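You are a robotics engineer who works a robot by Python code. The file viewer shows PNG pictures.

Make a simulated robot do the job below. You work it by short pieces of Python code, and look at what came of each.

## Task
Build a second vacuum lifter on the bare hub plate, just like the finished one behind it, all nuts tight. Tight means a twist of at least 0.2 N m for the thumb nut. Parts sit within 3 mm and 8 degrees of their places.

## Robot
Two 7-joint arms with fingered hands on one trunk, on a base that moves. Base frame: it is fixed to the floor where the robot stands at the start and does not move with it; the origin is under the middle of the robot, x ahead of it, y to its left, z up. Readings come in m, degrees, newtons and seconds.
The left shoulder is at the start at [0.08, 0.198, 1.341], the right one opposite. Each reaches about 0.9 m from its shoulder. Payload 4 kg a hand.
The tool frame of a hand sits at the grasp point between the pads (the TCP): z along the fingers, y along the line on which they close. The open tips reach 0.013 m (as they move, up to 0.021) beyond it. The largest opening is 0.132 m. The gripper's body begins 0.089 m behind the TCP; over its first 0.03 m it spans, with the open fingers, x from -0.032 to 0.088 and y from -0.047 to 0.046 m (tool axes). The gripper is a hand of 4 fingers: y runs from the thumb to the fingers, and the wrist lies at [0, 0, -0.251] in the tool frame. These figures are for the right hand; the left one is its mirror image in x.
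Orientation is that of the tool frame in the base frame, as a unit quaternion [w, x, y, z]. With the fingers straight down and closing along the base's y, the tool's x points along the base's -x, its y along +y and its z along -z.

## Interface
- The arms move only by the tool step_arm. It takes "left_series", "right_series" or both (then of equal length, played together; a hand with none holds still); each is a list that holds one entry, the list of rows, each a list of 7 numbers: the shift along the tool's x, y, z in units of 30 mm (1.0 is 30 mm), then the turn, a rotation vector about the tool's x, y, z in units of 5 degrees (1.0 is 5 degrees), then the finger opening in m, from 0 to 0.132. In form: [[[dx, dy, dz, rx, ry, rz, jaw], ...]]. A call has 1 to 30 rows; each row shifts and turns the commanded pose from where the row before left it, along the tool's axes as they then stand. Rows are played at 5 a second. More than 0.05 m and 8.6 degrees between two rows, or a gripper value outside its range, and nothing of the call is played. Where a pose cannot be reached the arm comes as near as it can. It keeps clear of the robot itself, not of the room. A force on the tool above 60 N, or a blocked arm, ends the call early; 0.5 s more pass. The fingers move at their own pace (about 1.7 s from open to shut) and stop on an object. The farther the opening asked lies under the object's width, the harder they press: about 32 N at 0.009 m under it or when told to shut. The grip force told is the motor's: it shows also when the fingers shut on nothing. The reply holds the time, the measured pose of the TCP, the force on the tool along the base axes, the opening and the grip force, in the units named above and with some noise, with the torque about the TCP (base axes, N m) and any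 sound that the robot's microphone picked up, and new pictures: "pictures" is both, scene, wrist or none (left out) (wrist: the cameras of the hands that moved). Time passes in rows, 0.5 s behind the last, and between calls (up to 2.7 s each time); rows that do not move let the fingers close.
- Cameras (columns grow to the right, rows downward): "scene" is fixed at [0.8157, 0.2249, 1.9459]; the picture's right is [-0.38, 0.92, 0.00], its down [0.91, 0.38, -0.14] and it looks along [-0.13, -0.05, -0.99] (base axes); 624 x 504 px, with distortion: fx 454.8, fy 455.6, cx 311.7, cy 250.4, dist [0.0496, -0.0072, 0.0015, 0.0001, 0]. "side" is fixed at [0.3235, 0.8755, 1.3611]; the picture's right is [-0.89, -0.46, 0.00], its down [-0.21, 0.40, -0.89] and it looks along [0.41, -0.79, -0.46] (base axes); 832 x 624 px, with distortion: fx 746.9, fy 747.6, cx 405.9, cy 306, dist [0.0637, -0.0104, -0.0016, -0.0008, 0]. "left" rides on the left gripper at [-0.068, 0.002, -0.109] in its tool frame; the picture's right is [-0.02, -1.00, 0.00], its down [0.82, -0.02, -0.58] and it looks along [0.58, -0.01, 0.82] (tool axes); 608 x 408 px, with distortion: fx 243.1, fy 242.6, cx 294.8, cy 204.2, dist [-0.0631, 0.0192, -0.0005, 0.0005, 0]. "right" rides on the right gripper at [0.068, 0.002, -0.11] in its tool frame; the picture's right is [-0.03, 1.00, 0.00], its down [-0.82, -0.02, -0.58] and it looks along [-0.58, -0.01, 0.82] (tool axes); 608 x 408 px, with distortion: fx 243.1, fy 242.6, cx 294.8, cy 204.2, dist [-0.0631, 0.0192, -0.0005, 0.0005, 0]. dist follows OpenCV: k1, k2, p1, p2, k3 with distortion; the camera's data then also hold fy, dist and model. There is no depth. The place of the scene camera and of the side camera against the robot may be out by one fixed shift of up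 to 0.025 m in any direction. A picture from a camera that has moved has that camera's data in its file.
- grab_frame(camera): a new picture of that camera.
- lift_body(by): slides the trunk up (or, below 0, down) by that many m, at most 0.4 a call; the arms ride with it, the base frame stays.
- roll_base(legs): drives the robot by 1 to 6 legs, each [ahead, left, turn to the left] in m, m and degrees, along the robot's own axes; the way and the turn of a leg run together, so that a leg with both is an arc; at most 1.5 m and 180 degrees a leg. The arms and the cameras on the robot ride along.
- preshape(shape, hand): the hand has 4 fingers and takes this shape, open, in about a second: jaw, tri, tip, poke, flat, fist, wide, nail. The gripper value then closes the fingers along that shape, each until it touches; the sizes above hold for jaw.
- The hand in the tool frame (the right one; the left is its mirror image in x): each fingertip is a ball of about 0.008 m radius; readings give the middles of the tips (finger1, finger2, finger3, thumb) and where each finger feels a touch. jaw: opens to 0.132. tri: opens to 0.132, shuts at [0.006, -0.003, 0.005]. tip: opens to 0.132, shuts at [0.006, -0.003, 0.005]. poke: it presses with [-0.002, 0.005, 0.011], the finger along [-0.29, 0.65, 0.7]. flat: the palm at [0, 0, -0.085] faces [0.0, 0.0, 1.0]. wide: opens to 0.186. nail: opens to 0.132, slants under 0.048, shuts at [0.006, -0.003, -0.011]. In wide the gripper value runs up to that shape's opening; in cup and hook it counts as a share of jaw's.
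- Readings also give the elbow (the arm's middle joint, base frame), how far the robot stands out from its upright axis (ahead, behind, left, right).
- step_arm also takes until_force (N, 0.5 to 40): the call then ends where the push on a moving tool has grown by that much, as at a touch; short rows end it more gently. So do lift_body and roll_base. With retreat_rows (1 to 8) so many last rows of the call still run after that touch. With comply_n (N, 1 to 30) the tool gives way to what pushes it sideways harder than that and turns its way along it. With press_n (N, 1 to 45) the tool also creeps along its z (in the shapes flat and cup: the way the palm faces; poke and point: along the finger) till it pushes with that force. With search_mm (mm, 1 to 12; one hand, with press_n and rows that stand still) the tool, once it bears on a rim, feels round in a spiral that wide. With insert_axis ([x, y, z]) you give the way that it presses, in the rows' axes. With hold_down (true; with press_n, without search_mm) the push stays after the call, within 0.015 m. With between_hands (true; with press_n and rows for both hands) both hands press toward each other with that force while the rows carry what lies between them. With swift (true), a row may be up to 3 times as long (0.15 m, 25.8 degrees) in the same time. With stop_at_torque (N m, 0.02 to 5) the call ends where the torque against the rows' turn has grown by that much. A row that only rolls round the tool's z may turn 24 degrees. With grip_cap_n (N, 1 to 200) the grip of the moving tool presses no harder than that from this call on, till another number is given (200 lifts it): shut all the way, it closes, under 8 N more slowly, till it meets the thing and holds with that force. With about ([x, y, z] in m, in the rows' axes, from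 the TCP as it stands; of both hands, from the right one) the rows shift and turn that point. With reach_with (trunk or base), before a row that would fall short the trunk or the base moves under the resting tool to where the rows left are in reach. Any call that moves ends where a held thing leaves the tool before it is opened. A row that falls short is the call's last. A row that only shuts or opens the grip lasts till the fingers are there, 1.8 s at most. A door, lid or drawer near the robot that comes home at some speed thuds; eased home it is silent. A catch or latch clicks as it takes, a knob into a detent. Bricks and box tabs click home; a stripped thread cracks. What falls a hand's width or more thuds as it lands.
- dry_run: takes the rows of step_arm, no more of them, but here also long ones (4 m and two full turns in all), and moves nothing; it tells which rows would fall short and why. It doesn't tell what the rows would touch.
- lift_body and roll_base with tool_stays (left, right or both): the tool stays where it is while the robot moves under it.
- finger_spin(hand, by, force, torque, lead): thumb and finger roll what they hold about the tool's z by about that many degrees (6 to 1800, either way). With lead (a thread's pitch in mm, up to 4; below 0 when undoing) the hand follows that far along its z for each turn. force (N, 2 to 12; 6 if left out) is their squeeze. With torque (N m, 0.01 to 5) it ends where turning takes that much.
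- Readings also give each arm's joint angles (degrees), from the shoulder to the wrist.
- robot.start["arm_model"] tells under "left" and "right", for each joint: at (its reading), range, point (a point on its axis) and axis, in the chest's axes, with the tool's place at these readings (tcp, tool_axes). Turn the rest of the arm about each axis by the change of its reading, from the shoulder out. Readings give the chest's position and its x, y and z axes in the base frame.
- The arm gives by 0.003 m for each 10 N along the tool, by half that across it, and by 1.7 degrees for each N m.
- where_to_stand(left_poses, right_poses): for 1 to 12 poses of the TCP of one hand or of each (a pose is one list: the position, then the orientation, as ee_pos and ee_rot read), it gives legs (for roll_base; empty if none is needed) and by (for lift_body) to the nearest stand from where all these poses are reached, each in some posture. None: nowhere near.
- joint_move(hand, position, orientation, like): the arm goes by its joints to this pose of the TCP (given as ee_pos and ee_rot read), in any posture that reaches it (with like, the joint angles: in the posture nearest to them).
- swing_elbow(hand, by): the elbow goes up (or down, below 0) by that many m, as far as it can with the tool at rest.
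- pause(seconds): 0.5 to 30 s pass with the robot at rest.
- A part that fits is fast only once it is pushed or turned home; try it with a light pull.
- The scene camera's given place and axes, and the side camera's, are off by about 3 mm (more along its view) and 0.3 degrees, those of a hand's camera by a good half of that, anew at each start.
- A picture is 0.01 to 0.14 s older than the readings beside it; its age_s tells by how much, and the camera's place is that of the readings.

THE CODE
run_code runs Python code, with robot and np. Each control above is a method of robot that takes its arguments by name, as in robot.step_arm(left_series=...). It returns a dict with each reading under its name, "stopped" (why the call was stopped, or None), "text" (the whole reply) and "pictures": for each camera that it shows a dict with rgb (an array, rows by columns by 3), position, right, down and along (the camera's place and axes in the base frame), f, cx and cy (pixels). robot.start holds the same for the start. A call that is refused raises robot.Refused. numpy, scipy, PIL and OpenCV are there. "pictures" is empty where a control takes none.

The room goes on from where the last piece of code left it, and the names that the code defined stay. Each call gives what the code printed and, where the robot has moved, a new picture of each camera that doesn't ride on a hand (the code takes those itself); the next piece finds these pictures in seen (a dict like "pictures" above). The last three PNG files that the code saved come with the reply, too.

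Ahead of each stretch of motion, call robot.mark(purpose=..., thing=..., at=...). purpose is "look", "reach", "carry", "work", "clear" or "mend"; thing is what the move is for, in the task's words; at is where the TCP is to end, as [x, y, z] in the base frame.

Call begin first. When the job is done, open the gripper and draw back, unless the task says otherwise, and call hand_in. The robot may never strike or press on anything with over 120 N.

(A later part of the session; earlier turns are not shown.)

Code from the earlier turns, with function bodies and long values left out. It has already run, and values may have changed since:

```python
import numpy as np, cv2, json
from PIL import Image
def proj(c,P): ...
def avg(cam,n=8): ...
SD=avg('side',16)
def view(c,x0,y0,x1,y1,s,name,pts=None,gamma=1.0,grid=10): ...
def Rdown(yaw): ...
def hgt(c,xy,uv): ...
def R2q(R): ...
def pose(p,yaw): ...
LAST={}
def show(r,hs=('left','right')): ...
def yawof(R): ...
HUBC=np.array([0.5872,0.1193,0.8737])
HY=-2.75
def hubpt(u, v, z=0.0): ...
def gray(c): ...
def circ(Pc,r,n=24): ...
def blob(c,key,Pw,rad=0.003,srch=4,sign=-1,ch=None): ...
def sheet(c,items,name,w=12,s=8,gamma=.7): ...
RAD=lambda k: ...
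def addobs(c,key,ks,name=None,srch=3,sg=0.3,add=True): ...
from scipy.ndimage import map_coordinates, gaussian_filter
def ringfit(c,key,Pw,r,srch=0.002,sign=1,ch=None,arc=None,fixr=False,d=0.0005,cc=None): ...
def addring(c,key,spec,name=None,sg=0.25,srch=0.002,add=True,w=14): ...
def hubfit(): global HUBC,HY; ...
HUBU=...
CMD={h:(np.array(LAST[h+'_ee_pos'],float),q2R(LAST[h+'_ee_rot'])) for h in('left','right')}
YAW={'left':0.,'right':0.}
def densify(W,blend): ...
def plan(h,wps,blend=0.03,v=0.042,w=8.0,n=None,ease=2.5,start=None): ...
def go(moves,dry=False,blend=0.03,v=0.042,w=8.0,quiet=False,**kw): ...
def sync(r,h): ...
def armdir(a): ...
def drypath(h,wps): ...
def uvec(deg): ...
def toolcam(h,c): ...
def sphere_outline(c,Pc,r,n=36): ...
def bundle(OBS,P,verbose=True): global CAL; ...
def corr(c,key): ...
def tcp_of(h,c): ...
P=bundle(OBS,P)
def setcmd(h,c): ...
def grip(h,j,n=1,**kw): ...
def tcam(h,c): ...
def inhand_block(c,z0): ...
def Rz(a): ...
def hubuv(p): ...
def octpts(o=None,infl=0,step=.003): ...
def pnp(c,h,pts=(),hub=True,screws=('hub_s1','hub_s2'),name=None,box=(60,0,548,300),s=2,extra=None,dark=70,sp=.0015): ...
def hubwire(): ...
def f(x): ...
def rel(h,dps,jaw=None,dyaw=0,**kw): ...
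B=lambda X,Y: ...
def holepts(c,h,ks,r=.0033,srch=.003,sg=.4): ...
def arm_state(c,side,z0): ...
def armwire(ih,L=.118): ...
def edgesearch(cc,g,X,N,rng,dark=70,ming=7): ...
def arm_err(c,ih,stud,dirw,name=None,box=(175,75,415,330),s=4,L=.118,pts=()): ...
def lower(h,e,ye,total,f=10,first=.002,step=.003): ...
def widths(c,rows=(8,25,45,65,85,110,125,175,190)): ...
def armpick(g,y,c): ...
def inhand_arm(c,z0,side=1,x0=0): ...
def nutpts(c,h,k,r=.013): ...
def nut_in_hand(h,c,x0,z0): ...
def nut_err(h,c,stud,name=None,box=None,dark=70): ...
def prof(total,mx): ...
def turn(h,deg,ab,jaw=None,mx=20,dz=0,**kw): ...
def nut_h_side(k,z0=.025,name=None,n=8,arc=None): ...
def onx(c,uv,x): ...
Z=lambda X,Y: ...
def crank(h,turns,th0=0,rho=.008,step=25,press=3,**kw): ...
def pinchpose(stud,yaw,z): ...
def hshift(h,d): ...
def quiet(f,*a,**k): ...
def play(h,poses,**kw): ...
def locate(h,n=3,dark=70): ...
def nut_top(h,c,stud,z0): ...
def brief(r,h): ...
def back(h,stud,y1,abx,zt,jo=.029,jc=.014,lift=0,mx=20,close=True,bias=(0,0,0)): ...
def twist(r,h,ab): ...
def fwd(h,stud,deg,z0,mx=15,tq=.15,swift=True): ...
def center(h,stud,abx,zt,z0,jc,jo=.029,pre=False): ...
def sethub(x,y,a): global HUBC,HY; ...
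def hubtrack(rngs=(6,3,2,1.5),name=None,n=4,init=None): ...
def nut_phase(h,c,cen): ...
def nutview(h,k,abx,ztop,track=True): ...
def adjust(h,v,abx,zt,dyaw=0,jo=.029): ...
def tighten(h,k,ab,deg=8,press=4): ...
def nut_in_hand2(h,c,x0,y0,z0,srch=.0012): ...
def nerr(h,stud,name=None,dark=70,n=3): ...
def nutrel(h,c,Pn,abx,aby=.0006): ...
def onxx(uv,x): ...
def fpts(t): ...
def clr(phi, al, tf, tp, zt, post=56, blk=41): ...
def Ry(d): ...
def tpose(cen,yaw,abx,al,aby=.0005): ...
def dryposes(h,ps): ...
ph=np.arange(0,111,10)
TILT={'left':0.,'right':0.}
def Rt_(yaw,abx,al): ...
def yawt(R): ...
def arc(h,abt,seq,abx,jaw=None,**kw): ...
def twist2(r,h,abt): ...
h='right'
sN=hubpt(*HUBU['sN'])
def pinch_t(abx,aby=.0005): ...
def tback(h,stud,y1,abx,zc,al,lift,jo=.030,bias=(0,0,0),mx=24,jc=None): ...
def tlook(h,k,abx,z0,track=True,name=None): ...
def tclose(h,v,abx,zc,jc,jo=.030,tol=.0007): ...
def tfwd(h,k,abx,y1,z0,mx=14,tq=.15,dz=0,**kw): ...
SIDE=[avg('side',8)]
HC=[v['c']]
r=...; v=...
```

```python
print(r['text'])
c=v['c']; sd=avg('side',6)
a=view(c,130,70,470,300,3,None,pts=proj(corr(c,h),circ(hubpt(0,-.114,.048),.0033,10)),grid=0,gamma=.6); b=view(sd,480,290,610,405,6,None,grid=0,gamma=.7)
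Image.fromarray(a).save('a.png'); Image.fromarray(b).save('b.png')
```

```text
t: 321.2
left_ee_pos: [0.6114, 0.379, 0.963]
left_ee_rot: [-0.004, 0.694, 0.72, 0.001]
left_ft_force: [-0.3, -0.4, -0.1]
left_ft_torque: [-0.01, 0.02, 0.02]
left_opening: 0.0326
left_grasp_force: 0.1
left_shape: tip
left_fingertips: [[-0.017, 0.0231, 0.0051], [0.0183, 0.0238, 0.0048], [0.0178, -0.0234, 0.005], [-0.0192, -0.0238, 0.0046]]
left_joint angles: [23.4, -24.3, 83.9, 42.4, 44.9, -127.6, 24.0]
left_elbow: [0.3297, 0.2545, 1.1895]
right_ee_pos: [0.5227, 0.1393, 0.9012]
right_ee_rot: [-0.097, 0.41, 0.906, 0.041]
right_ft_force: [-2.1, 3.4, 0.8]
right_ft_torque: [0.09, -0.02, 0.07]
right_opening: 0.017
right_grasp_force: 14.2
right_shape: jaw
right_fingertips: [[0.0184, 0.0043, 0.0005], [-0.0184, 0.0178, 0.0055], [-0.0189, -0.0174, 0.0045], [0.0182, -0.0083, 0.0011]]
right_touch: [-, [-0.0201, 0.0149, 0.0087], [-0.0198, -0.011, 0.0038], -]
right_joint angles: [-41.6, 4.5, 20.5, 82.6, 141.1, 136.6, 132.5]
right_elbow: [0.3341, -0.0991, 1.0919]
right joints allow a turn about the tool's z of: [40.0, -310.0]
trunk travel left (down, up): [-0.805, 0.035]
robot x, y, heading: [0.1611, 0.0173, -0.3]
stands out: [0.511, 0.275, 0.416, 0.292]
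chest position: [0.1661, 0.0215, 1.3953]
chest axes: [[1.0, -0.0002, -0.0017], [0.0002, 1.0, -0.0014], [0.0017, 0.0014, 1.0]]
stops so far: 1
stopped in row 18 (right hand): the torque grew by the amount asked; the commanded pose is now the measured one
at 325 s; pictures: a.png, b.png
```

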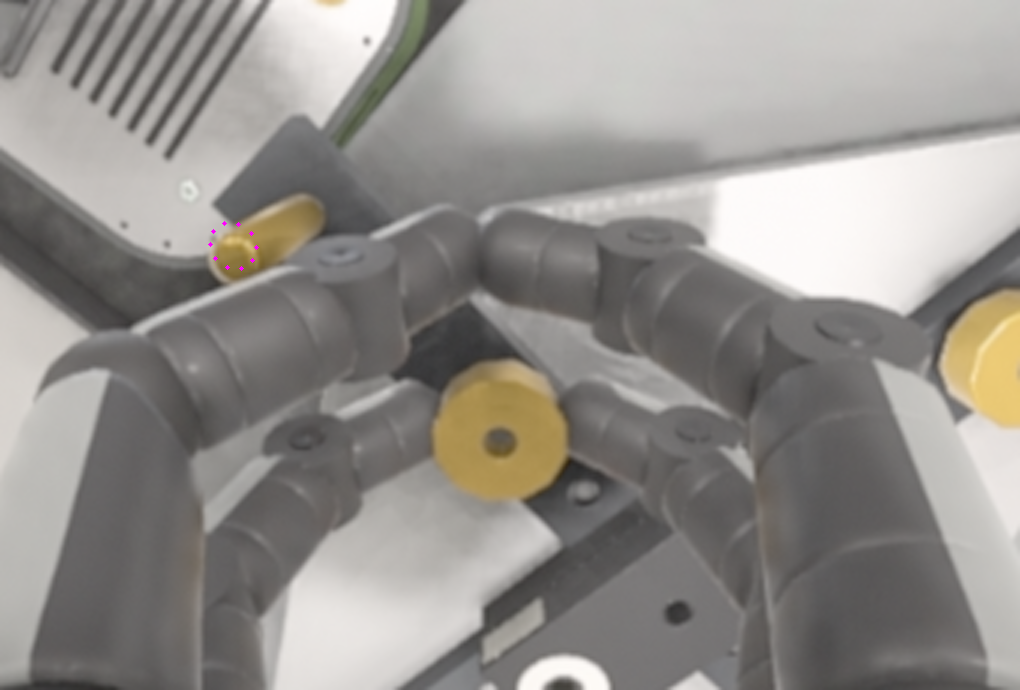

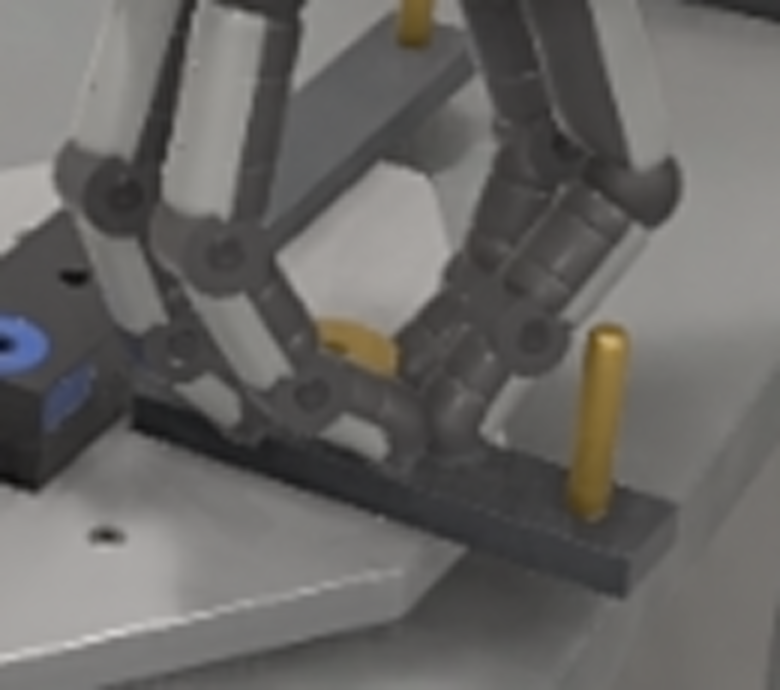

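```python
d=v['stud']-v['pc']; d[2]=.0014
p0,R0=CMD[h]; r=play(h,[(p0+d,R0,.006)]); print(brief(r,h),r[h+'_touch'])
r,abt=tfwd(h,'sN',.0183,-80,.0262,mx=10); print(r[h+'_touch'])
v=tlook(h,'sN',.0183,.026)
if not r['stopped']:
    r=tback(h,v['stud'],80,.0183,.0228,12,.019)
    v=tlook(h,'sN',.0183,.026); SIDE.append(avg('side',8)); HC.append(v['c'])
    a=np.hstack([view(s,515,335,555,370,12,None,grid=0,gamma=.8) for s in SIDE]); b=np.hstack([view(s,275,190,315,230,12,None,grid=0,gamma=.7) for s in HC])
    Image.fromarray(np.vstack([a,b])).save('a.png')
```

```text
t 327.2 yaw -49 F [-2.9, 3.6, -1.7] Tz 0.09 gf 14 op 0.0170  [None, [-0.02, 0.0145, 0.0104], [-0.0187, -0.0104, 0.0037], None]
  fwd: ball z 20.6 top 27.0 e [1.3 0.2] | t 328.8 yaw -55 F [-3.2, 5.1, -0.6] Tz 0.09 gf 14 op 0.0169 stopped in row 3 (right hand): the torque grew by the amount asked; the commanded pose is now the measured one twist 0.08
[None, [-0.0197, 0.0146, 0.0092], [-0.0186, -0.0111, 0.0043], None]
  hub 0.5934 0.1177 -7.82 | ball z 20.7 nut top 26.8 | axis from pinch: hub [2.6 0.2] outer [3.  0.5] hole [3.3 0.4](q4.1)
at 330 s; pictures: scene, side
```

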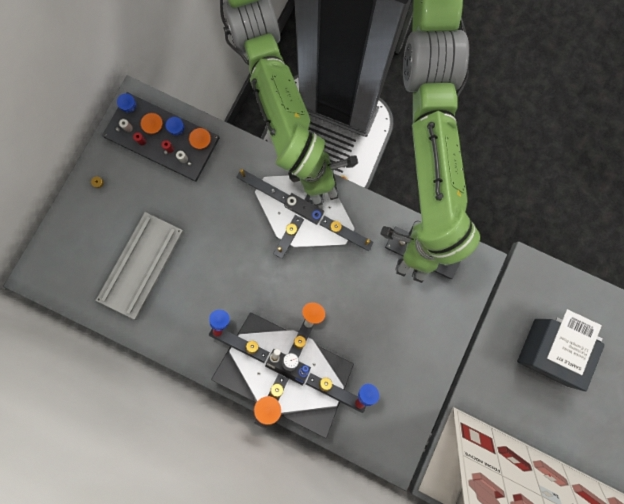

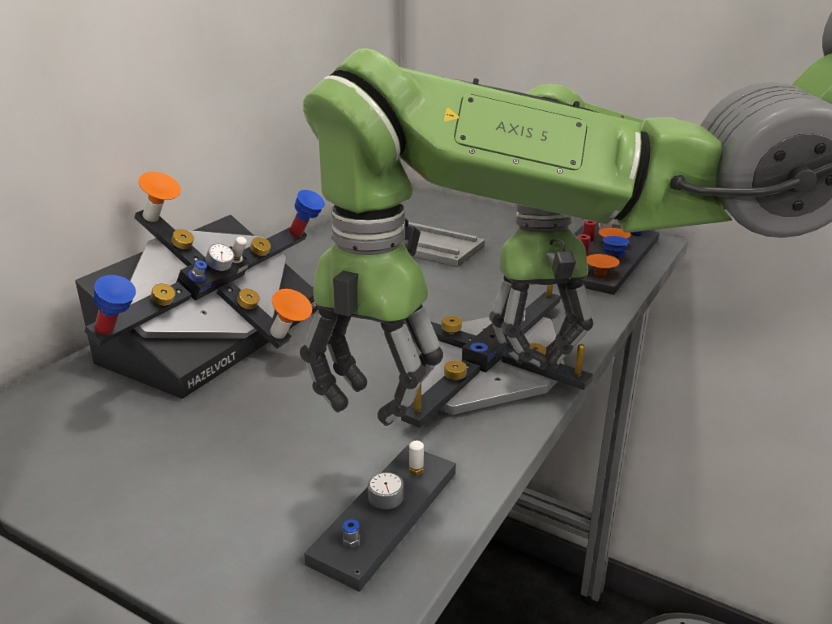

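```python
robot.mark(purpose='mend',thing='thumb nut on the near arm',at=[float(x) for x in tpose(v['stud']+[0,0,.0235],80,.0183,12)[0]])
y0=YAW[h]; R0=Rt_(y0,.0183,TILT[h]); p=v['p']; CMD[h]=(p,R0); abt=pinch_t(.0183); c0=p+R0@abt; c1=v['stud']+[0,0,.0232]
seq=[(y0+5,.0,.014,.2),(y0+13,.002,.022,.5),(y0+28,.010,.030,.8),(y0+50,.017,.030,1),(y0+73,.019,.030,1),(y0+96,.019,.030,1),(60,.017,.030,1),(73,.0085,.030,1),(79,.002,.030,1),(80,0,.030,1)]
ps=[]
for y,l,j,g in seq:
    R=Rt_(y,.0183,12); ps.append((c0*(1-g)+c1*g+[0,0,l]-R@abt,R,j))
r=play(h,ps,swift=True); YAW[h]=80; TILT[h]=12; print(brief(r,h))
v=tlook(h,'sN',.0183,.026); SIDE.append(avg('side',8)); HC.append(v['c'])
a=np.hstack([view(s,515,335,555,370,12,None,grid=0,gamma=.8) for s in SIDE]); b=np.hstack([view(s,275,190,315,230,12,None,grid=0,gamma=.7) for s in HC])
Image.fromarray(np.vstack([a,b])).save('a.png')
```

```text
t 332.0 yaw 80 F [0.6, -0.1, -0.3] Tz 0.01 gf 0 op 0.0298 
  hub 0.5934 0.1177 -7.82 | ball z 22.9 nut top 25.8 | axis from pinch: hub [0.8 0.8] outer [0.7 0.6] hole [1.1 0.5](q4.9)
at 332 s; pictures: scene, side, a.png
```

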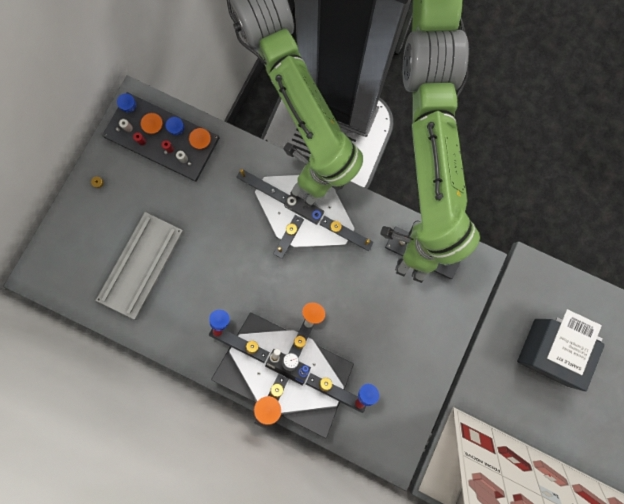

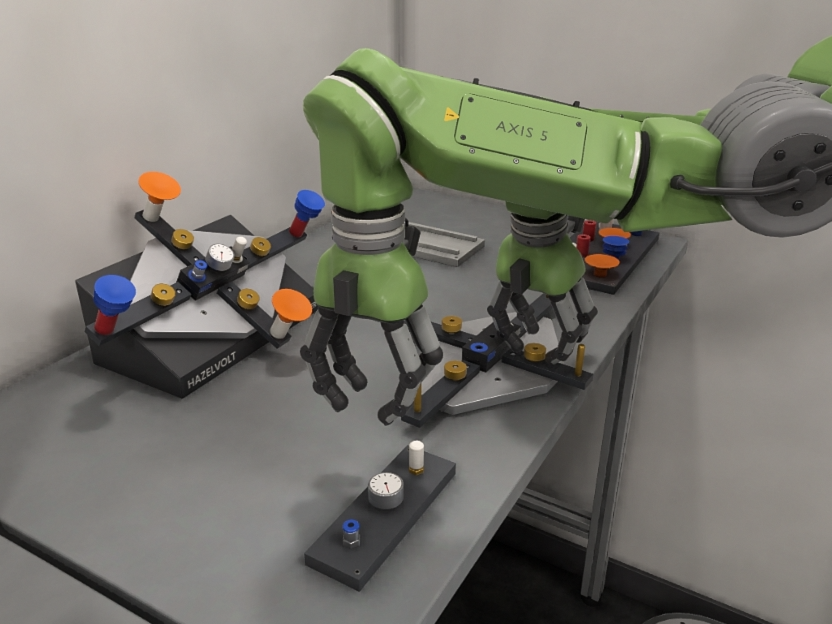

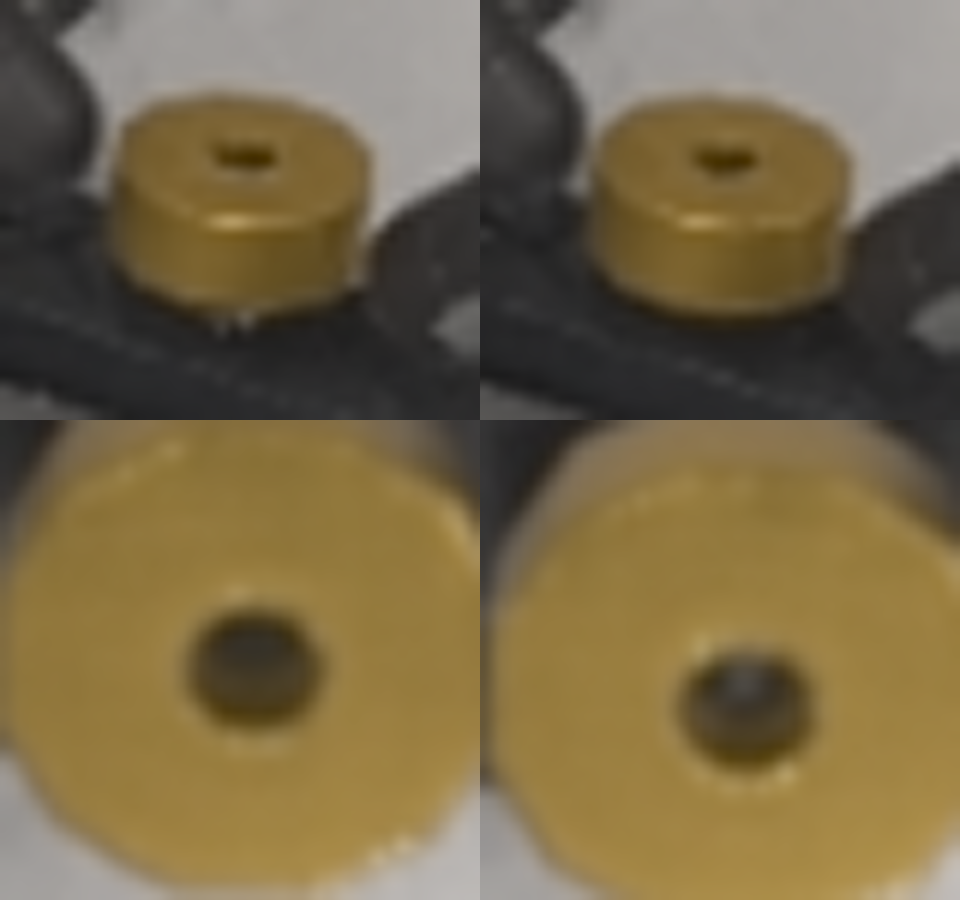

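```python
def side_top(k,z0):
    sd=avg('side',4); cc=corr(SD,'side'); stud=hubpt(*HUBU[k]); Pc,rr,q=ringfit(sd,'side',stud+[0,0,z0],.0033,.002,cc=cc); return (hgt(cc,stud[:2],proj(cc,Pc)[0])-stud[2])*1000,q
def cycle(h,k,abx,v,ya,yb,z0,zc,al,lift,jc=.006,mx=15,bias=(0,0,0),jo=.030):
    hb=np.r_[HUBC[:2]]
    r=tclose(h,v,abx,zc,jc,jo=jo,tol=.0009)
    if r is None or r['stopped']: return None
    r,abt=tfwd(h,k,abx,yb,z0,mx=mx)
    if r['stopped']: print(r.get(h+'_touch')); return None
    r=tback(h,v['stud'],ya,abx,zc,al,lift,bias=bias,jo=jo)
    if r['stopped']: return None
    v=tlook(h,k,abx,z0-.0004)
    if np.linalg.norm(HUBC[:2]-hb)>.001: print('hub moved'); return None
    return v
robot.mark(purpose='work',thing='thumb nut on the near arm',at=[float(x) for x in tpose(v['stud']+[0,0,.022],-80,.0183,12)[0]])
print(side_top('sN',.026)); z0=.0258
for i in range(4):
    v2=cycle(h,'sN',.0183,v,84,-80,z0,.0232,12,.018)
    if v2 is None: break
    v=v2; z0-=.00036; print('  side',np.round(side_top('sN',z0),2),'expect %.1f'%(z0*1000))
```

```text
(np.float64(26.597130045645013), np.float64(2.6915345191955566))
  close [-0.5  0.9  0.3] moved t 337.5 yaw 80 F [-0.3, -1.1, -1.7] Tz 0.02 gf 14 op 0.0187 
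  fwd: ball z 22.8 top 26.1 e [ 1.1 -0.3] | t 340.9 yaw -80 F [1.2, -2.4, -2.5] Tz 0.06 gf 14 op 0.0190  twist 0.05
back t 344.9 yaw 84 F [-0.8, -0.2, 0.7] Tz 0.04 gf 0 op 0.0290 
  hub 0.5934 0.1177 -7.80 | ball z 24.3 nut top 25.4 | axis from pinch: hub [-0.1 -0.9] outer [-0.1 -0.9] hole [ 0.2 -1. ](q4.7)
  side [26.06  2.95] expect 25.4
  close [ 0.9 -0.2 -1.1] moved t 350.5 yaw 84 F [-0.8, -0.3, -3.1] Tz 0.01 gf 14 op 0.0192 
  fwd: ball z 21.6 top 25.5 e [-0.5  0.4] | t 353.9 yaw -80 F [0.5, -0.4, -2.0] Tz 0.04 gf 14 op 0.0189  twist 0.03
back t 357.8 yaw 84 F [-0.3, 0.0, -0.7] Tz -0.02 gf 0 op 0.0296 
  hub 0.5934 0.1177 -7.81 | ball z 23.0 nut top 24.7 | axis from pinch: hub [ 1.7 -0.1] outer [ 1.5 -0.1] hole [ 1.7 -0.2](q4.4)
  side [25.64  2.93] expect 25.1
  close [0.3 1.6 0.2] moved t 363.3 yaw 84 F [0.6, -1.8, -2.9] Tz -0.04 gf 14 op 0.0190 
  fwd: ball z 22.3 top 24.8 e [-0.1  0.3] | t 366.7 yaw -80 F [1.2, -1.3, -4.3] Tz 0.04 gf 14 op 0.0188  twist 0.03
back t 371.1 yaw 84 F [-0.3, 0.0, 0.0] Tz 0.05 gf 0 op 0.0292 
  hub 0.5934 0.1177 -7.80 | ball z 24.2 nut top 24.8 | axis from pinch: hub [-1.6 -0.3] outer [-1.6 -0.3] hole [-1.4 -0.3](q4.1)
  side [25.37  2.87] expect 24.7
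  close [ 0.1 -1.6 -1. ] moved t 376.7 yaw 84 F [-1.5, -0.9, -3.3] Tz 0.08 gf 14 op 0.0183 
  fwd: ball z 22.7 top 24.7 e [0.6 0.2] | t 380.1 yaw -80 F [2.0, -0.8, -2.2] Tz 0.06 gf 14 op 0.0183  twist 0.03
back t 384.0 yaw 84 F [-0.1, 0.8, -0.4] Tz 0.02 gf 0 op 0.0292 
  hub 0.5934 0.1177 -7.81 | ball z 22.3 nut top 24.2 | axis from pinch: hub [ 0.3 -0.4] outer [ 0.2 -0.4] hole [ 0.3 -0.5](q4.4)
  side [25.05  2.53] expect 24.4
at 384 s; pictures: scene, side
```

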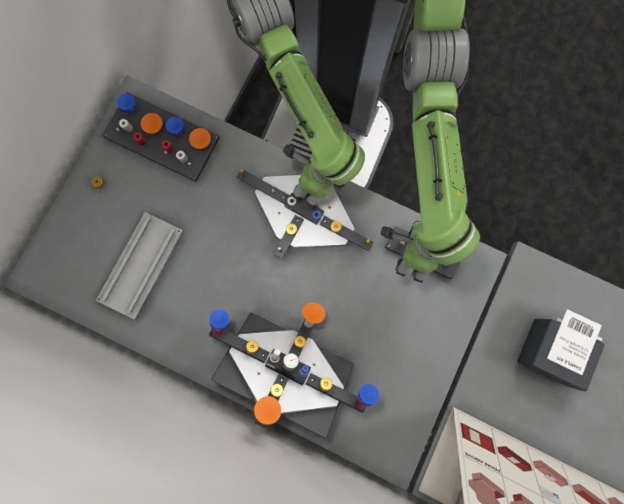

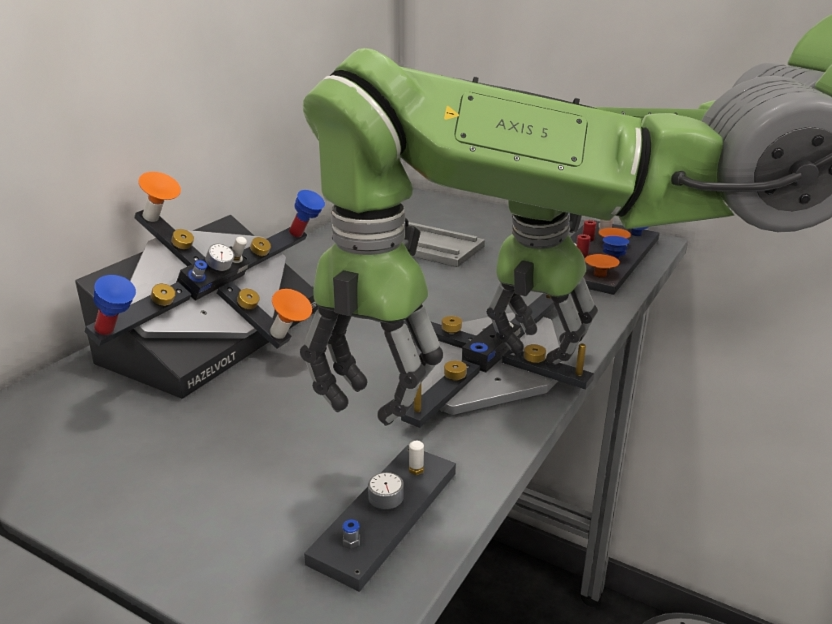

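```python
z0=.0243
for i in range(5):
    v2=cycle(h,'sN',.0183,v,84,-80,z0,.0229,12,.018)
    if v2 is None: break
    v=v2; z0-=.00038; print('  side',np.round(side_top('sN',z0),2),'expect %.1f'%(z0*1000))
print(LAST['chest position'],LAST[h+'_joint angles'],LAST['left_joint angles'])
view(v['c'],180,110,420,280,4,'a.png',grid=0,gamma=.8)
```

```text
close [0.4 0.2 0.6]  t 389.2 yaw 84 F [-1.0, -1.3, -2.0] Tz 0.04 gf 14 op 0.0189 
  fwd: ball z 21.4 top 24.3 e [ 0.4 -0.5] | t 392.8 yaw -80 F [1.0, -1.8, -2.7] Tz 0.04 gf 14 op 0.0189  twist 0.03
back t 397.2 yaw 84 F [-0.6, -0.6, -1.5] Tz -0.02 gf 0 op 0.0293 
  hub 0.5934 0.1177 -7.80 | ball z 23.6 nut top 23.6 | axis from pinch: hub [0.  0.6] outer [-0.1  0.6] hole [0.  0.6](q4.4)
  side [24.96  2.8 ] expect 23.9
  close [-0.6  0.  -0.7]  t 402.3 yaw 84 F [-2.2, -0.1, -1.6] Tz 0.03 gf 14 op 0.0124 
  fwd: ball z 23.7 top 23.8 e [0.3 0.3] | t 405.9 yaw -80 F [3.5, -0.2, -1.7] Tz 0.11 gf 14 op 0.0123  twist 0.05
back t 410.0 yaw 84 F [-0.6, -0.4, -0.5] Tz 0.03 gf 0 op 0.0300 
  hub 0.5934 0.1178 -7.80 | ball z 23.3 nut top 23.3 | axis from pinch: hub [-0.6  0.2] outer [-0.7  0.1] hole [-0.6  0.1](q4.5)
  side [24.79  2.09] expect 23.5
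  close [-0.2 -0.6 -0.4]  t 415.2 yaw 84 F [-0.5, 0.6, -2.1] Tz 0.02 gf 14 op 0.0177 
  fwd: ball z 21.8 top 23.4 e [-0.4  0.6] | t 418.9 yaw -41 F [-0.6, -0.4, -0.6] Tz 0.07 gf 14 op 0.0177 stopped in row 10 (right hand): the torque grew by the amount asked; the commanded pose is now the measured on twist 0.08
[None, [-0.0186, 0.0125, 0.0041], [-0.0176, -0.0111, 0.0043], None]
[0.1652, 0.0219, 1.4261] [-41.8, 6.6, 16.1, 80.0, 144.1, 131.0, 128.0] [23.5, -20.8, 71.7, 50.3, 44.1, -126.3, 23.2]
at 419 s; pictures: scene, side, a.png
```

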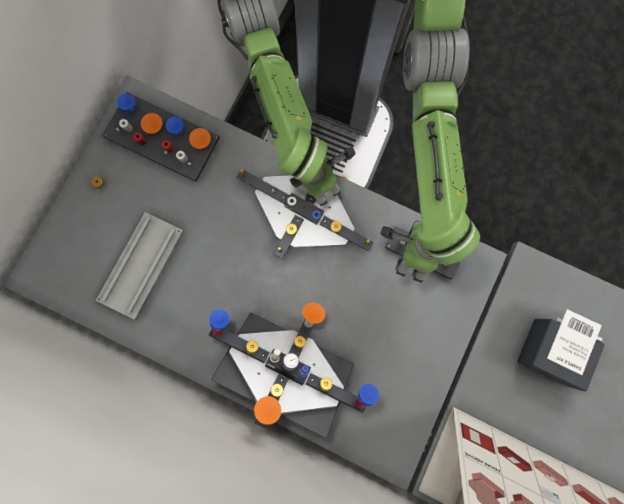

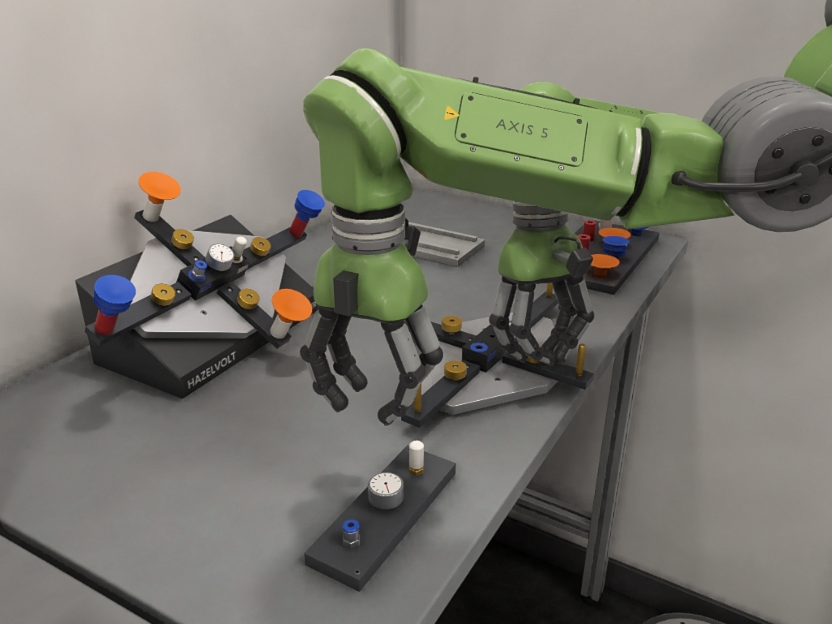

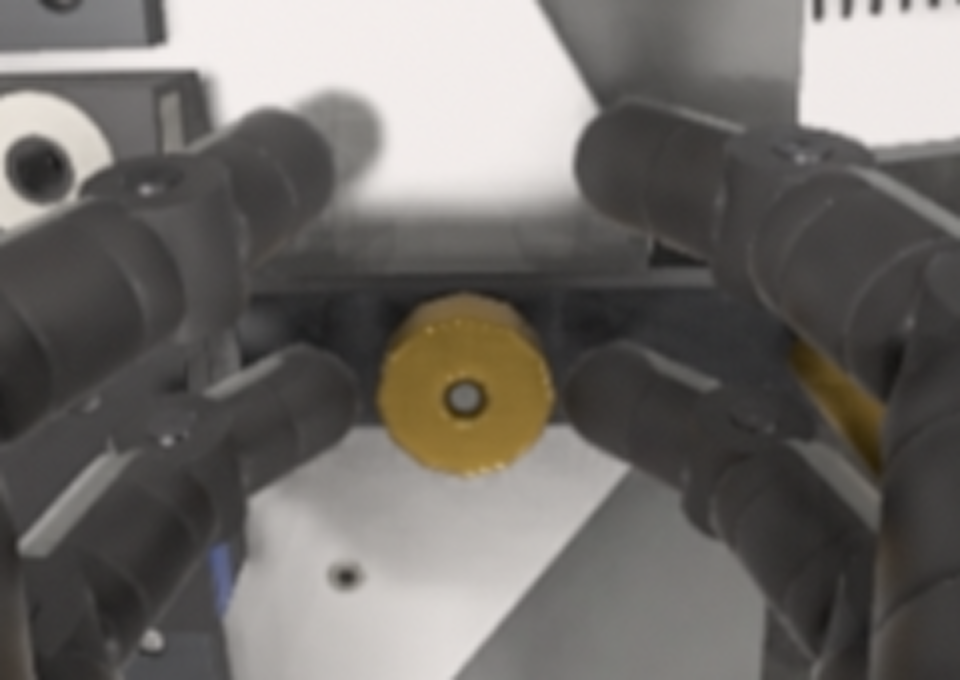

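```python
v=tlook(h,'sN',.0183,.0228); c=v['c']; sd=avg('side',8)
a=view(c,130,70,470,300,3,None,pts=proj(corr(c,h),circ(hubpt(0,-.114,.048),.0033,10)),grid=0,gamma=.6); b=view(sd,430,310,610,405,6,None,grid=0,gamma=.6)
Image.fromarray(a).save('a.png'); Image.fromarray(b).save('b.png')
cc=corr(c,h)
for k,z in (('sL',.022),('sN',.0228),('sF',.0267)):
    st=hubpt(*HUBU[k]); uv=proj(cc,st+[0,0,z])[0]; print(k,uv)
    if 20<uv[0]<590 and 20<uv[1]<390: print(nut_top(h,c,st,z))
```

```text
hub 0.5935 0.1177 -7.79 | ball z 22.0 nut top 23.4 | axis from pinch: hub [-0.  -0.1] outer [0.3 0.7] hole [0.4 0.5](q3.6)
sL [467.1666 208.1379]
(np.float64(0.024374959055636573), array([0.607 , 0.203 , 0.8963]))
sN [295.6204 210.6055]
(np.float64(0.02344913368004545), array([0.5368, 0.126 , 0.8971]))
sF [384.7664 327.7945]
(np.float64(0.02627639787690189), array([0.6497, 0.1073, 0.901 ]))
at 423 s; pictures: a.png, b.png
```

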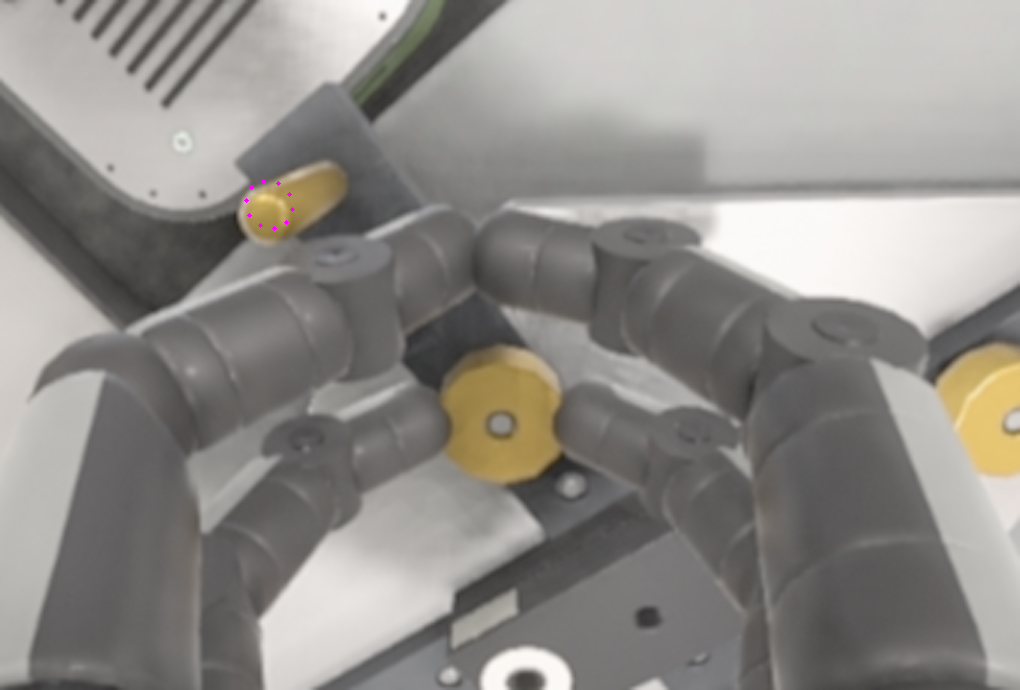

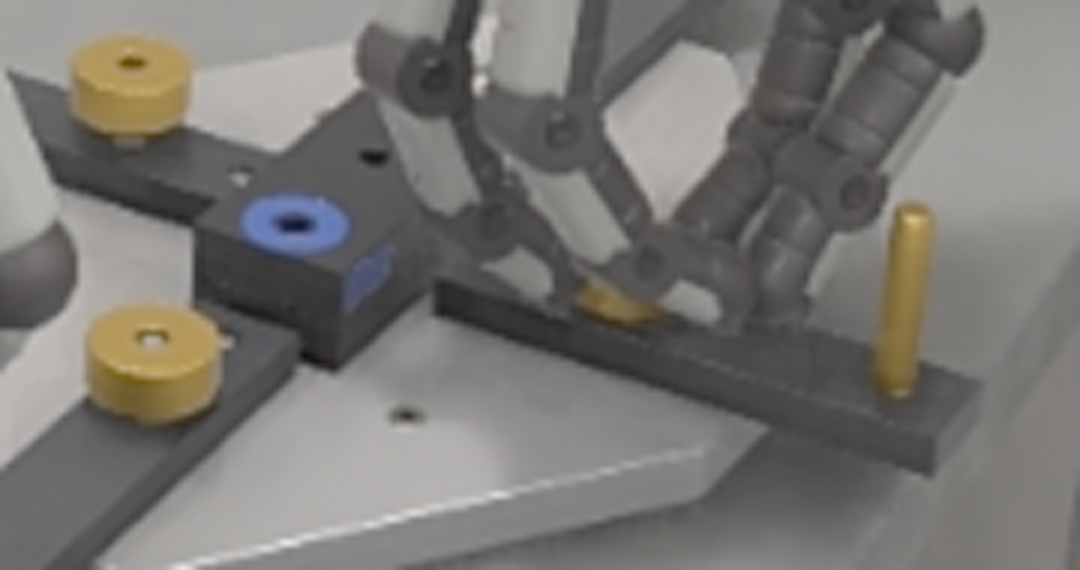

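```python
ax=v['stud'].copy(); ax[2]=v['pc'][2]; abt=v['Rt'].T@(ax-v['p'])
seq=[(y,TILT[h]) for y in YAW[h]-np.cumsum(prof(YAW[h]+80,6))]
r=arc(h,abt,seq,.0183,stop_at_torque=.10); print(brief(r,h),'twist %.2f'%twist2(r,h,abt),r.get(h+'_touch'))
v=tlook(h,'sN',.0183,.0228,name='a.png')
```

```text
t 426.1 yaw -47 F [0.2, -1.7, -1.0] Tz 0.08 gf 14 op 0.0178 stopped in row 4 (right hand): the torque grew by the amount asked; the commanded pose is now the measured one twist 0.10 [None, [-0.0187, 0.0133, 0.0043], [-0.0182, -0.0107, 0.0038], None]
  hub 0.5934 0.1177 -7.83 | ball z 22.7 nut top 24.2 | axis from pinch: hub [0.3 0.5] outer [1.  0.8] hole [1.  0.6](q3.4)
at 427 s; pictures: scene, side, a.png
```

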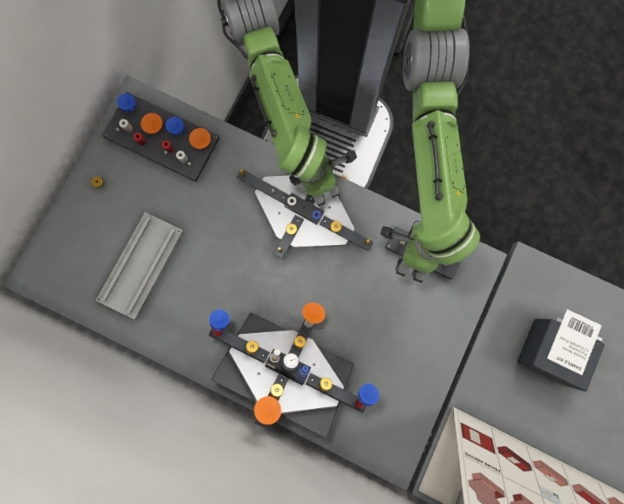

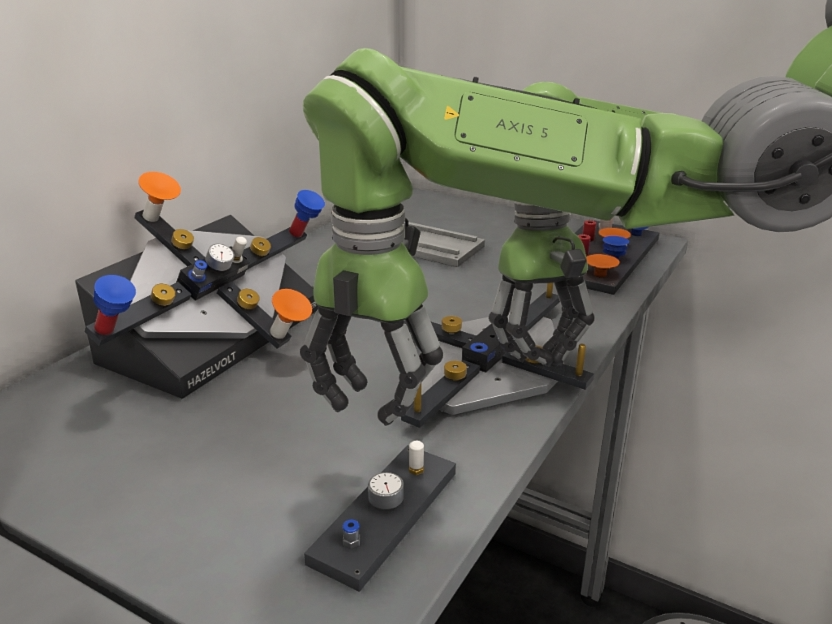

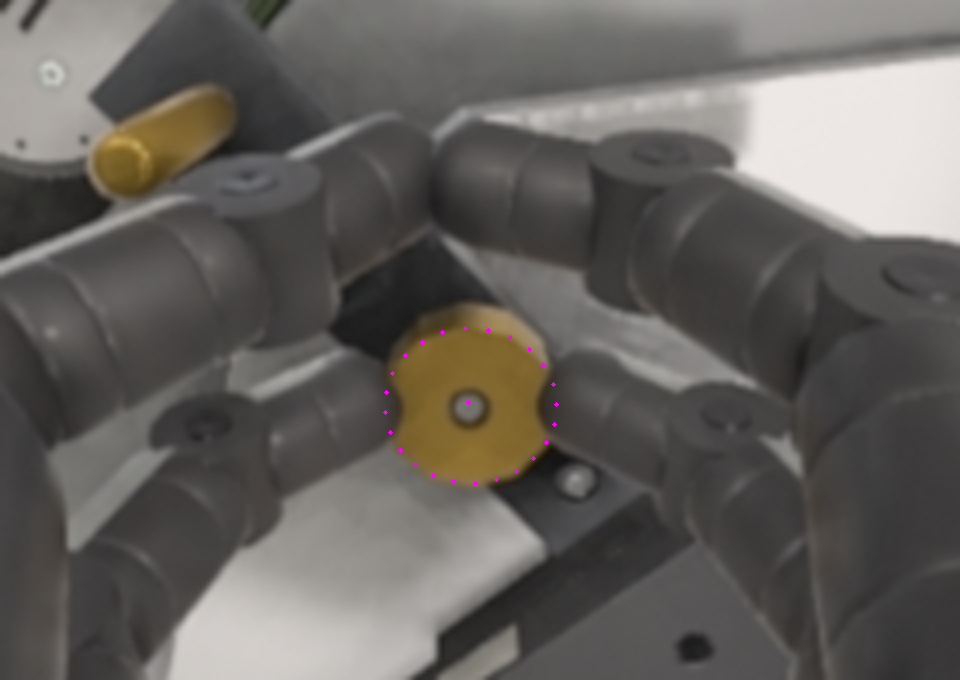

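```python
def phase_w(h,c,cen):
    """world direction (deg mod 30) of a flat's normal"""
    cc=corr(c,h); im=c['rgbf']; g=im[...,0]-im[...,2]; th=np.radians(np.arange(0,360,2.)); rr=np.arange(.0108,.0146,.0001)
    X=cen[0]+np.outer(np.cos(th),rr);Y=cen[1]+np.outer(np.sin(th),rr); uv=proj(cc,np.c_[X.ravel(),Y.ravel(),np.full(X.size,cen[2])])
    G=map_coordinates(g,[uv[:,1],uv[:,0]],order=3).reshape(X.shape); d=np.clip(-np.gradient(G,axis=1),0,None)**2; re=(d*rr).sum(1)/(d.sum(1)+1e-9)
    w=cen[:2]-cc['position'][:2]; w/=np.linalg.norm(w); away=np.cos(th)*w[0]+np.sin(th)*w[1]>-0.1
    A=np.c_[np.ones_like(th),np.cos(th),np.sin(th),np.cos(2*th),np.sin(2*th),np.cos(12*th),np.sin(12*th)][away]; co=np.linalg.lstsq(A,re[away],rcond=None)[0]
    return (np.degrees(np.arctan2(co[6],co[5]))/12+15)%30,np.hypot(co[5],co[6])*1000
def tgo(h,v,seq,abx,zc,**kw):
    """seq: (yaw,tilt,lift,jaw,share of the way to the stud's axis at height zc)"""
    R0=Rt_(YAW[h],abx,TILT[h]); CMD[h]=(v['p'],R0); abt=pinch_t(abx); c0=v['p']+R0@abt; c1=(v['stud']+v['Pc'])/2; c1[2]=v['stud'][2]+zc; ps=[]
    for y,al,l,j,g in seq:
        R=Rt_(y,abx,al); ps.append((c0*(1-g)+c1*g+[0,0,l]-R@abt,R,j))
    r=play(h,ps,**kw); YAW[h],TILT[h]=seq[-1][:2]; print('tgo',brief(r,h)); return r
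print(phase_w(h,v['c'],v['Pc']))
y0=YAW[h]; v['Pc']=v['stud']+[0,0,.022]
r=tgo(h,v,[(y0+2,12,0,.018,0),(y0+10,12,.001,.024,0),(y0+26,11,.001,.030,.1),(y0+44,9.5,0,.030,.5),(8,8,0,.030,.9),(12,8,0,.030,1)],.0183,.0195,swift=True)
v=tlook(h,'sN',.0183,.0225,name='a.png'); print(phase_w(h,v['c'],v['Pc']),YAW[h]%30)
```

```text
(np.float64(27.493012644092083), np.float64(0.24158740632303952))
tgo t 430.9 yaw 12 F [0.0, -0.4, 0.2] Tz 0.03 gf 0 op 0.0294 
  hub 0.5934 0.1178 -7.80 | ball z 20.0 nut top 24.9 | axis from pinch: hub [-0.5 -0.9] outer [ 0.9 -0.4] hole [ 0.8 -0.4](q4.5)
(np.float64(0.943054689065745), np.float64(0.12834757808621708)) 12
at 431 s; pictures: scene, side, a.png
```

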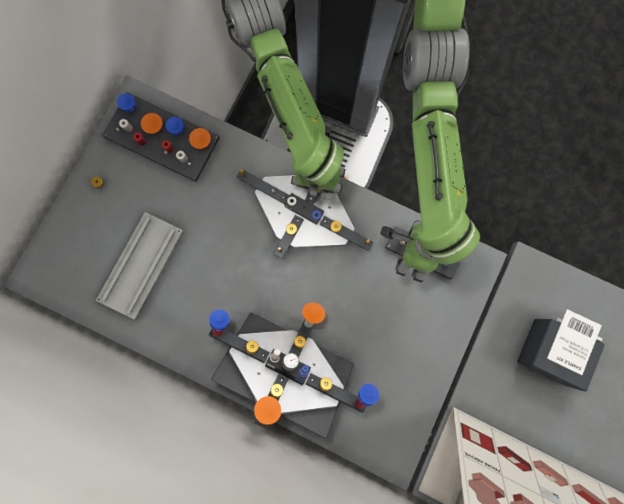

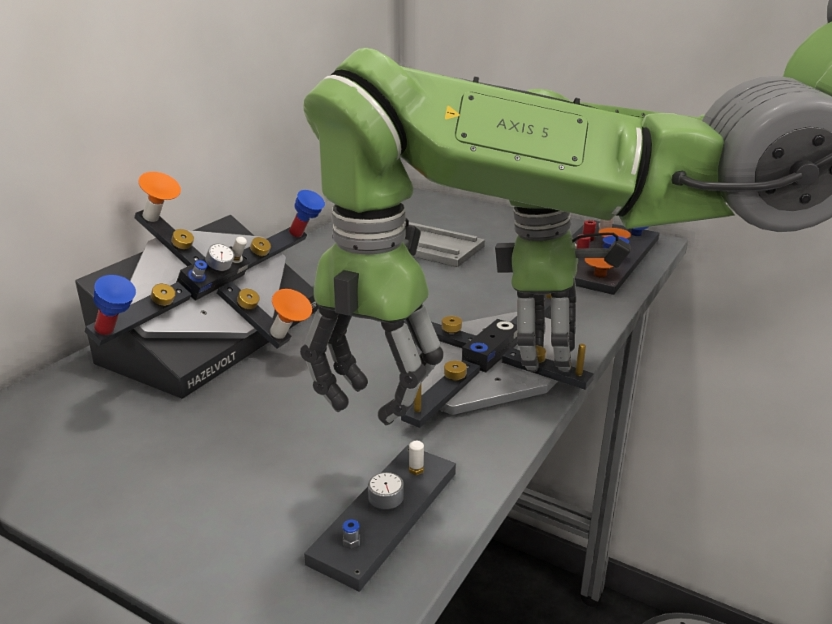

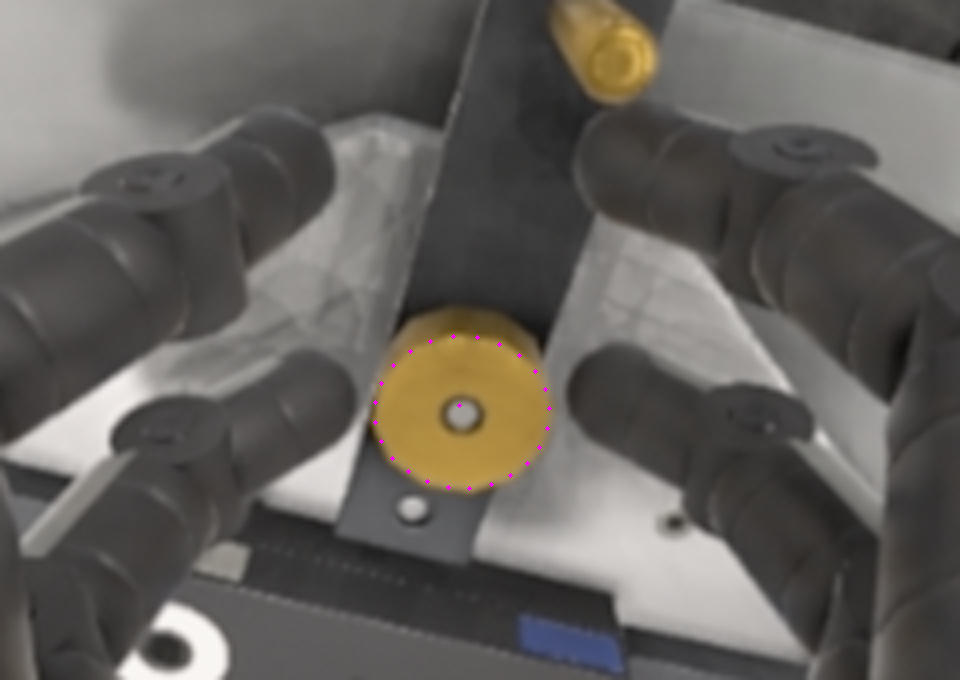

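```python
c=avg(h,6); E=pnp(c,h,name='a.png',box=(0,0,608,408),s=1.7)
cc=corr(c,h); stud=hubpt(*HUBU['sN'])
for nm,Pw,rr,sg,ch in (('nut hole',stud+[0,0,.022],.0033,1,None),('nut outer',stud+[0,0,.022],.0127,-1,(1,0,-1)),('B_w',P['B_w'],.0042,1,None),('B_m',P['B_m'],.0042,1,None),('sL',hubpt(.0853,0,.022),.0127,-1,(1,0,-1)),('sF',hubpt(0,.058,.0267),.0127,-1,(1,0,-1))):
    Pc,r_,q=ringfit(c,h,Pw,rr,.003,sign=sg,**({'ch':ch} if ch else {})); print(nm,np.round(Rz(YAW[h]).T@(Pc-Pw)*1000,2),round(r_*1000,2),round(q,1))
print(tcp_of(h,c)[0]-np.array(LAST[h+'_ee_pos']))
```

```text
pnp d [ 0.54 -0.7   0.92] [ 0.02 -0.05 -0.71] infl 0.44 edges 51 med 0.12 pts [ 0.8 -5. ]
nut hole [1.54 0.36 0.  ] 3.47 4.5
nut outer [1.58 0.34 0.  ] 13.04 4.7
B_w [ 1.65 -0.45  0.  ] 4.43 6.8
B_m [ 0.95 -0.32  0.  ] 2.97 3.5
sL [ 3.26 -2.61  0.  ] 10.46 1.9
sF [ 0.5  -0.96  0.  ] 12.53 1.6
[ 0.0006 -0.0009  0.0023]
at 431 s; pictures: a.png
```

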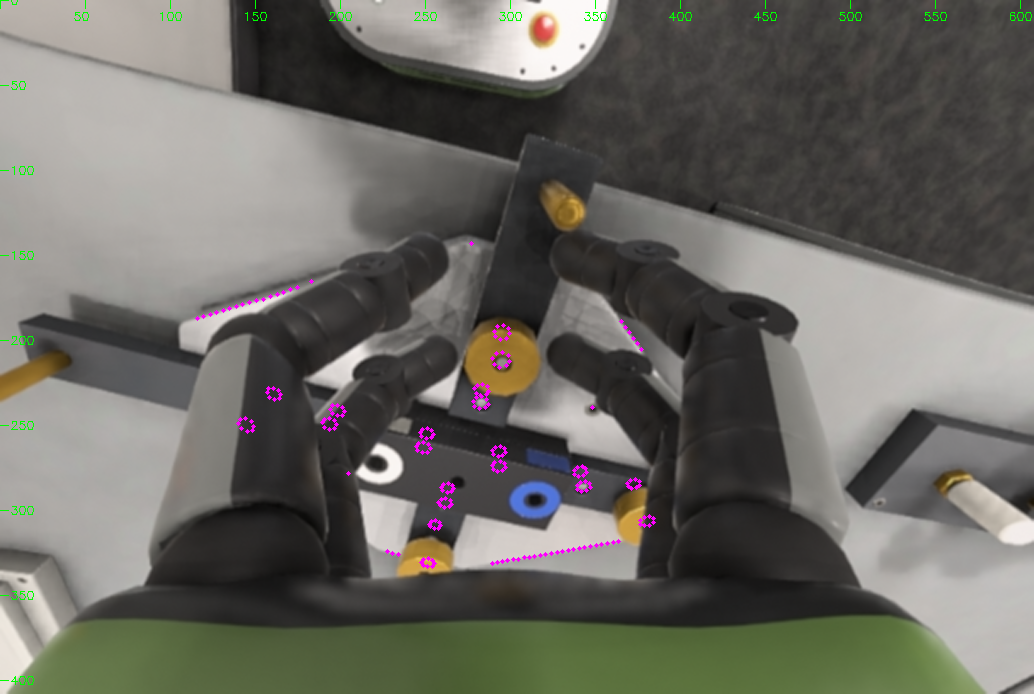

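```python
def pnp2(h,c,k,ztop=.022,verbose=True):
    quiet(pnp,c,h); pts=[]
    for Pw,rr,sg,ch,qm in ((hubpt(*HUBU[k],ztop),.0127,-1,(1,0,-1),3),(P['B_w'],.0043,1,None,4.5),(P['B_m'],.003,1,None,3)):
        Pc,r_,q=ringfit(c,h,Pw,rr,.003,sign=sg,**({'ch':ch} if ch else {}))
        if q>qm and abs(r_/rr-1)<.1: pts.append((Pw,proj(corr(c,h),Pc)[0],.2))
    Pw=hubpt(*HUBU['p'+k[1]],.0095); uv,q=blob(c,h,Pw,.002,3,sign=1)
    if uv is not None and q>12: pts.append((Pw,uv,.4))
    (pnp if verbose else lambda *a,**kw:quiet(pnp,*a,**kw))(c,h,pts=pts); p,Rt=tcp_of(h,c); return p,Rt
def tlook2(h,k,abx,ztop=.022,n=5,track=True):
    if track: quiet(hubtrack,(4,2,1.5),None,2)
    c=avg(h,n); p,Rt=pnp2(h,c,k,ztop); stud=hubpt(*HUBU[k]); pc=p+Rt@pinch_t(abx)
    Pc,r_,q=ringfit(c,h,stud+[0,0,ztop],.0127,.003,sign=-1,ch=(1,0,-1)); ph,am=phase_w(h,c,Pc)
    print('  hub %.4f %.4f %.2f ball z %.1f axis from pinch %s r %.2f flats %.0f (%.2f) yaw %.1f'%(HUBC[0],HUBC[1],HY,(pc-stud)[2]*1000,np.round((Rz(YAW[h]).T@(Pc-pc))[:2]*1000,1),r_*1000,ph,am,yawt(Rt)))
    return dict(c=c,p=p,Rt=Rt,stud=stud,pc=pc,Pc=Pc,ph=ph)
v=tlook2(h,'sN',.0183); print(v['p']-np.array(LAST[h+'_ee_pos']))
view(v['c'],265,180,325,240,14,'a.png',pts=proj(corr(v['c'],h),[v['Pc']+.0142*np.array([np.cos(a),np.sin(a),0]) for a in np.radians(v['ph']+15+30*np.arange(12))]),grid=0,gamma=.8)
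```

```text
pnp d [-1.55 -2.11 -0.99] [ 0.29 -0.71 -0.38] infl 0.79 edges 52 med 0.16 pts [-1.  -1.2  0.6 -3.   1.7  1.1 -1.   4.3  1.2  0.1]
  hub 0.5934 0.1178 -7.80 ball z 19.0 axis from pinch [ 0.5 -0.4] r 12.96 flats 1 (0.13) yaw 11.5
[-0.0001 -0.0015  0.001 ]
at 431 s; pictures: a.png
```

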